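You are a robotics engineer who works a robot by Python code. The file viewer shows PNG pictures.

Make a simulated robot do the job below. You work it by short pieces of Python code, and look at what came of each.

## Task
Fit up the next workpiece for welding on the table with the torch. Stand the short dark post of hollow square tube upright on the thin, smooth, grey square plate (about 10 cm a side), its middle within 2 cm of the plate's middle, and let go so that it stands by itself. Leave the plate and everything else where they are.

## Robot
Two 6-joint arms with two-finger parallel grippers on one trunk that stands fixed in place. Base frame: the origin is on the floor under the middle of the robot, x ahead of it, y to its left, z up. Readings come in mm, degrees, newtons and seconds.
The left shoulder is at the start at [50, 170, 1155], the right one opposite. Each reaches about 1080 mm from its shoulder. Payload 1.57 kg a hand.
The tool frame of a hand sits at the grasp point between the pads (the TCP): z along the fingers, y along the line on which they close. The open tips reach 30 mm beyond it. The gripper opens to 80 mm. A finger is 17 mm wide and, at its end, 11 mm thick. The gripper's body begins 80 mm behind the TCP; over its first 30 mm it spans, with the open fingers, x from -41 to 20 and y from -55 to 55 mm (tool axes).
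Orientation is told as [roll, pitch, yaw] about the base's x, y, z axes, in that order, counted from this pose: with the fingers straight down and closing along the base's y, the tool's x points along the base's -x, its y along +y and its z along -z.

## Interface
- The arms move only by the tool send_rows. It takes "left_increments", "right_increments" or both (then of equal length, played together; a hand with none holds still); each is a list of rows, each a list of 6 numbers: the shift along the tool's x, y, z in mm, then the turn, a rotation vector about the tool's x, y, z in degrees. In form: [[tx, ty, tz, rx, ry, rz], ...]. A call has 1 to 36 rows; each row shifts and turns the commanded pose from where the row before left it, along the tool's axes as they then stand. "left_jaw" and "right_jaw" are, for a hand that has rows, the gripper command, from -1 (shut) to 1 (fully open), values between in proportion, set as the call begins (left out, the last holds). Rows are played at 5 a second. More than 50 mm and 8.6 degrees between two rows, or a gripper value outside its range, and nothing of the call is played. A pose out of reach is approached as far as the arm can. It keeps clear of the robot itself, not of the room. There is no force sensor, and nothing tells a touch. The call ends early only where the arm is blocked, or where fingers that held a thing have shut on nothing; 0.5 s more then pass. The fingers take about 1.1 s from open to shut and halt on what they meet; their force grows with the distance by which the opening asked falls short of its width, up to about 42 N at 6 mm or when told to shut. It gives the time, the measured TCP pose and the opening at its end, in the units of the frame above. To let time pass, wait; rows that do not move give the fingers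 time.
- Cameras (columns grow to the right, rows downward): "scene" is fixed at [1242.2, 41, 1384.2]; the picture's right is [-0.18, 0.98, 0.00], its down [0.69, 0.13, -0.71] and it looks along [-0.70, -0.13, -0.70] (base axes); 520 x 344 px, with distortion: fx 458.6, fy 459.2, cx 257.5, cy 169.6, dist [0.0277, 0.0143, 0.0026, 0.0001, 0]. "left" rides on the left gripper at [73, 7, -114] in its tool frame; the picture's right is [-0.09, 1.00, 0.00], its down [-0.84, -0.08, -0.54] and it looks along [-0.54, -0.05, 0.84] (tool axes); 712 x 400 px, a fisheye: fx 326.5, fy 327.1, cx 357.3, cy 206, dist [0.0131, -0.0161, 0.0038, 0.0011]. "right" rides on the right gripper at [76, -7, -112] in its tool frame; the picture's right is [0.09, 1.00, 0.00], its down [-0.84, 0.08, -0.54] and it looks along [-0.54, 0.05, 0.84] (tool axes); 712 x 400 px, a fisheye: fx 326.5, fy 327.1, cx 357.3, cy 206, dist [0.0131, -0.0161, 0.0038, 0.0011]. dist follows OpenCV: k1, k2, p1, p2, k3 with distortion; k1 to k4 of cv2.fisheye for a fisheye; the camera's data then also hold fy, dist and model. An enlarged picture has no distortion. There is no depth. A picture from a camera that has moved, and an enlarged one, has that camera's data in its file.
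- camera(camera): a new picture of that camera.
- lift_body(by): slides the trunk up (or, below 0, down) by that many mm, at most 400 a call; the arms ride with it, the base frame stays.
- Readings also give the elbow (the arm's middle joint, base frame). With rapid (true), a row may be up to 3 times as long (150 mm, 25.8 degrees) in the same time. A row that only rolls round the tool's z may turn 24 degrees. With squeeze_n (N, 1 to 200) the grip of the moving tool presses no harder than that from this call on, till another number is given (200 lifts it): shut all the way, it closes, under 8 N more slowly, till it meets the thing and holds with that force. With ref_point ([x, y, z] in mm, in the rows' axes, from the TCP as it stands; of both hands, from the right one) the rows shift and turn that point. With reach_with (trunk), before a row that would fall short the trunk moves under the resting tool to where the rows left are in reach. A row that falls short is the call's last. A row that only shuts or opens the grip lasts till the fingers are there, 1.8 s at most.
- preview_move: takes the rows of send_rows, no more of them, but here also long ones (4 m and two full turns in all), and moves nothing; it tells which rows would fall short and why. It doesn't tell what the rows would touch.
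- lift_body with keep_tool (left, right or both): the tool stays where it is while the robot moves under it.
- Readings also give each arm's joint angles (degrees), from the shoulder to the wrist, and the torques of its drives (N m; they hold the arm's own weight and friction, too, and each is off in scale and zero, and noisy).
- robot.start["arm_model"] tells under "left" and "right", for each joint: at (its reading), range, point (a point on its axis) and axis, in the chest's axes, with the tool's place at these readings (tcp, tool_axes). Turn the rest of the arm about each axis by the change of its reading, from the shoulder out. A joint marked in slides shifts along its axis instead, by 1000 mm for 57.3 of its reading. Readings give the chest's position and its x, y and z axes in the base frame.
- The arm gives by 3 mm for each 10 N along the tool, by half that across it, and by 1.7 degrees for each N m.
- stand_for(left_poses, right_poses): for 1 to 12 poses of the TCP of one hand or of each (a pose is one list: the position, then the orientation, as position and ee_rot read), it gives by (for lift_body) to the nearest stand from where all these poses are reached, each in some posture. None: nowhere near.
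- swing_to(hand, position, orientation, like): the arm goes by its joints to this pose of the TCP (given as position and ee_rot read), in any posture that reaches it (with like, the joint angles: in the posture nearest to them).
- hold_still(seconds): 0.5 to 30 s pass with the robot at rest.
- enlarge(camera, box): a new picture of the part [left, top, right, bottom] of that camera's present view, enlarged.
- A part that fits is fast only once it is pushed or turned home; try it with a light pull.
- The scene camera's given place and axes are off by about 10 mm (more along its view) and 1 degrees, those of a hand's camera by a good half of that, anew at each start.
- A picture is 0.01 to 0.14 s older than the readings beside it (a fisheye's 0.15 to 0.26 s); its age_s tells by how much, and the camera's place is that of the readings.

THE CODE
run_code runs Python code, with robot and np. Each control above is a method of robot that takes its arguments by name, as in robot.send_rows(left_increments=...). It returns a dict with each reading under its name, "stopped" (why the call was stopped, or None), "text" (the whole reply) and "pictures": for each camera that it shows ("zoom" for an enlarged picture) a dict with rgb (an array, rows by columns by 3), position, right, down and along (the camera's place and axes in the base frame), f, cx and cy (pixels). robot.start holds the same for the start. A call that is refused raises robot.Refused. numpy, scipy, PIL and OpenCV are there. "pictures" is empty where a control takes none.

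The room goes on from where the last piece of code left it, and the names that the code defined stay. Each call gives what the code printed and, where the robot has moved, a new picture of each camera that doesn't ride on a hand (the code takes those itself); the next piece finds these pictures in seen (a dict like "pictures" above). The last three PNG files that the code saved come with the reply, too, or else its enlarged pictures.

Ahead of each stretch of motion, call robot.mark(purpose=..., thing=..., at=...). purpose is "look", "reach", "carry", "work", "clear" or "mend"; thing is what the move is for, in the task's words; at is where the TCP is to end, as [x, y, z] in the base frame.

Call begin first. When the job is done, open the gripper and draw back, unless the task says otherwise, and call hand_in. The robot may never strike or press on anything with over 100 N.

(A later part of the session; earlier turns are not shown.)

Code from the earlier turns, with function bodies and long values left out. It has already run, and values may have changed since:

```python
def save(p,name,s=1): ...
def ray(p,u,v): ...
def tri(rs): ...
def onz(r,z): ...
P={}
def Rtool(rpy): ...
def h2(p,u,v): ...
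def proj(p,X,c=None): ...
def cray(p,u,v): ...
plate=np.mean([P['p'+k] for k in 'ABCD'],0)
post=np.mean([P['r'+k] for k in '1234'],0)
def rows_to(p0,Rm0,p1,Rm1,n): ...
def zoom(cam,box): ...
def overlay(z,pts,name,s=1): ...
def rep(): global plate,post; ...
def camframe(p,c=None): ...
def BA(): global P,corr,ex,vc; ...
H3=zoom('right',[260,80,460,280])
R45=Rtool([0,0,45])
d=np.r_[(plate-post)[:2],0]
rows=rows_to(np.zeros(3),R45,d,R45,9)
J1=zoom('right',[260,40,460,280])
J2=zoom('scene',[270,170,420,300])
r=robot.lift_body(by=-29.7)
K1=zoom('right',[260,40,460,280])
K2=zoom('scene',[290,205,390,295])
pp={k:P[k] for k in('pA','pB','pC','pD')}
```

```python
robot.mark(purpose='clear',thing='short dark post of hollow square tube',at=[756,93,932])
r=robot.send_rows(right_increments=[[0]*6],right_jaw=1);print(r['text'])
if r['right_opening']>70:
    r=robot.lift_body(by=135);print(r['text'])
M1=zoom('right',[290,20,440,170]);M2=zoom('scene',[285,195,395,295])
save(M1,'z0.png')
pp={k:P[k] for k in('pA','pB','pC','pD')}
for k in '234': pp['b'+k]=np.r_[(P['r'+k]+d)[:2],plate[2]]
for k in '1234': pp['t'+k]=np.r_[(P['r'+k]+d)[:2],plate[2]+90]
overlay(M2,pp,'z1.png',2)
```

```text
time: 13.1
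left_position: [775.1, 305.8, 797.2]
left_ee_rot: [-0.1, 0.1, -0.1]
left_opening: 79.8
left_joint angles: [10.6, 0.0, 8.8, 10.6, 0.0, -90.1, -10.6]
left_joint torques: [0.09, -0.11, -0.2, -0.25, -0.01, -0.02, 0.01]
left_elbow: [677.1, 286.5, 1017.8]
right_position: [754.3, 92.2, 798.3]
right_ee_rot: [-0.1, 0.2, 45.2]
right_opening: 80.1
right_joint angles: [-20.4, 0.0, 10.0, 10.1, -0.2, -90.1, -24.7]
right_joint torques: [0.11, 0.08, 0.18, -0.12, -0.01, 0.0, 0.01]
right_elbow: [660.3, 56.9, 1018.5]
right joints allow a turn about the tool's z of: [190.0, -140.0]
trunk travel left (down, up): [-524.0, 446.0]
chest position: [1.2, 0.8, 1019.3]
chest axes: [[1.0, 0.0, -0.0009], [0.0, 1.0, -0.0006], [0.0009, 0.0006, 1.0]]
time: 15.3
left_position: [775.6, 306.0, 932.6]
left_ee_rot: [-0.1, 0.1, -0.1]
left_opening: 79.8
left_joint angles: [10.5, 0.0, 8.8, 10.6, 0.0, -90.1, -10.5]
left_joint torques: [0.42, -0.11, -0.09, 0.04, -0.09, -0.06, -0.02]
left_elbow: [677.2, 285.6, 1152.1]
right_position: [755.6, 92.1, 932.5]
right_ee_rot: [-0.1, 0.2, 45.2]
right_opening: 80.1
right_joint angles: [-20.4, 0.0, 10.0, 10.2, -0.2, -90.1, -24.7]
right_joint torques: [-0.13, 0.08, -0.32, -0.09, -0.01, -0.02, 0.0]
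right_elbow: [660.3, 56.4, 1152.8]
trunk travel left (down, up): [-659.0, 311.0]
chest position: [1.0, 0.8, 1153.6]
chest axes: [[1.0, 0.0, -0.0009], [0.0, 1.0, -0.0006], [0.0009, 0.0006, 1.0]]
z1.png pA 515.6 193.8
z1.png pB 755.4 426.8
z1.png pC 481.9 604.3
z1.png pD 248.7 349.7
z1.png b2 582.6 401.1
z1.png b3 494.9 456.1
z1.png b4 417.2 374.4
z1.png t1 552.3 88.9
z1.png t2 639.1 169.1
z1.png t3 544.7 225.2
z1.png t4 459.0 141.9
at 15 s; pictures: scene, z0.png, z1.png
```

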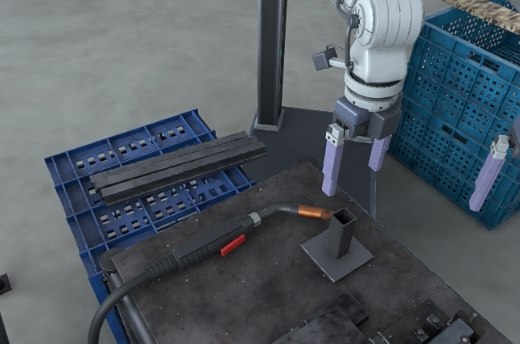

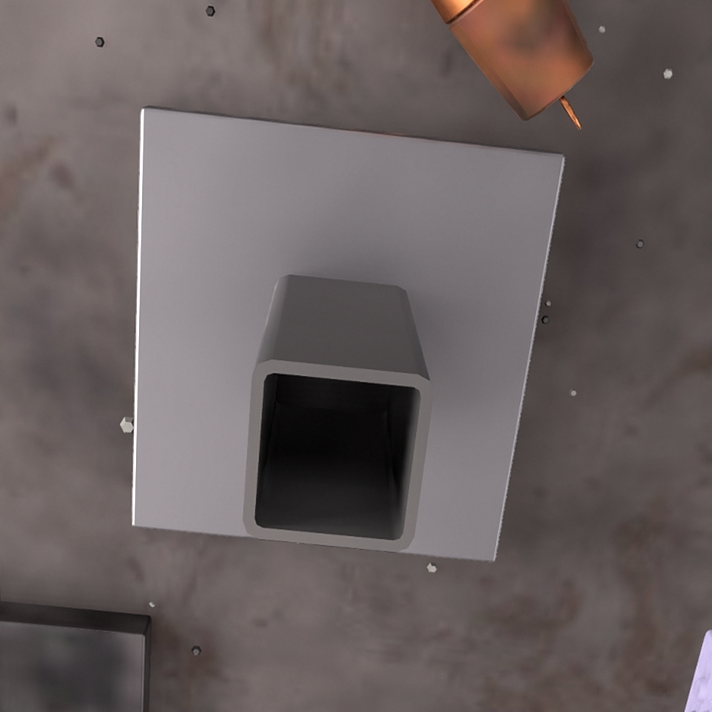

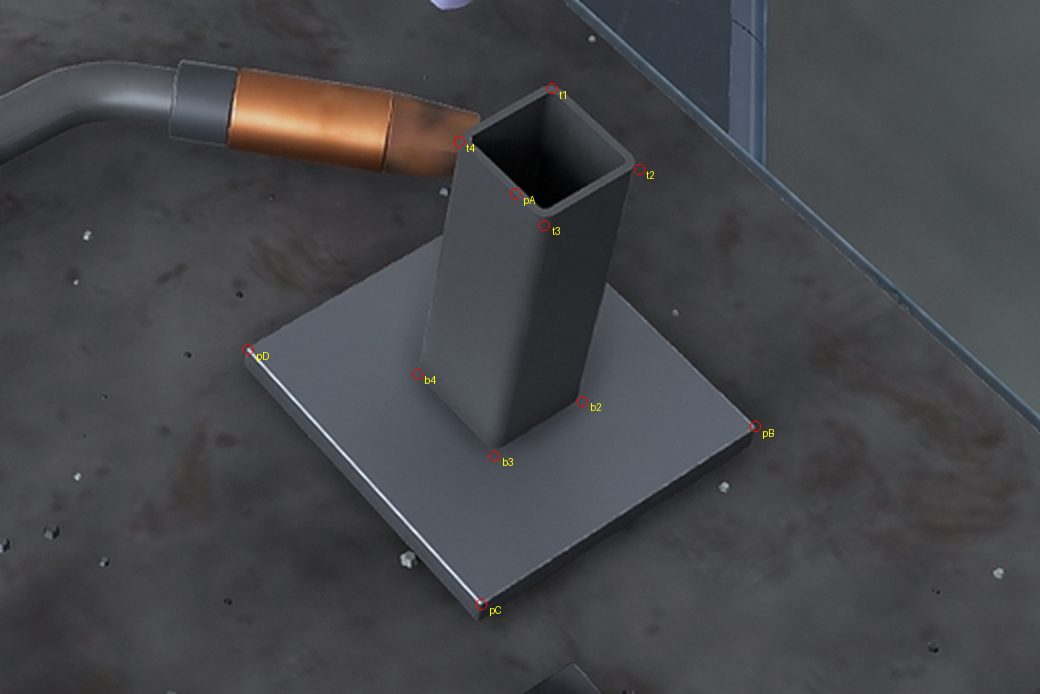

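Request:
hand_in()

```text
Handed in.
```

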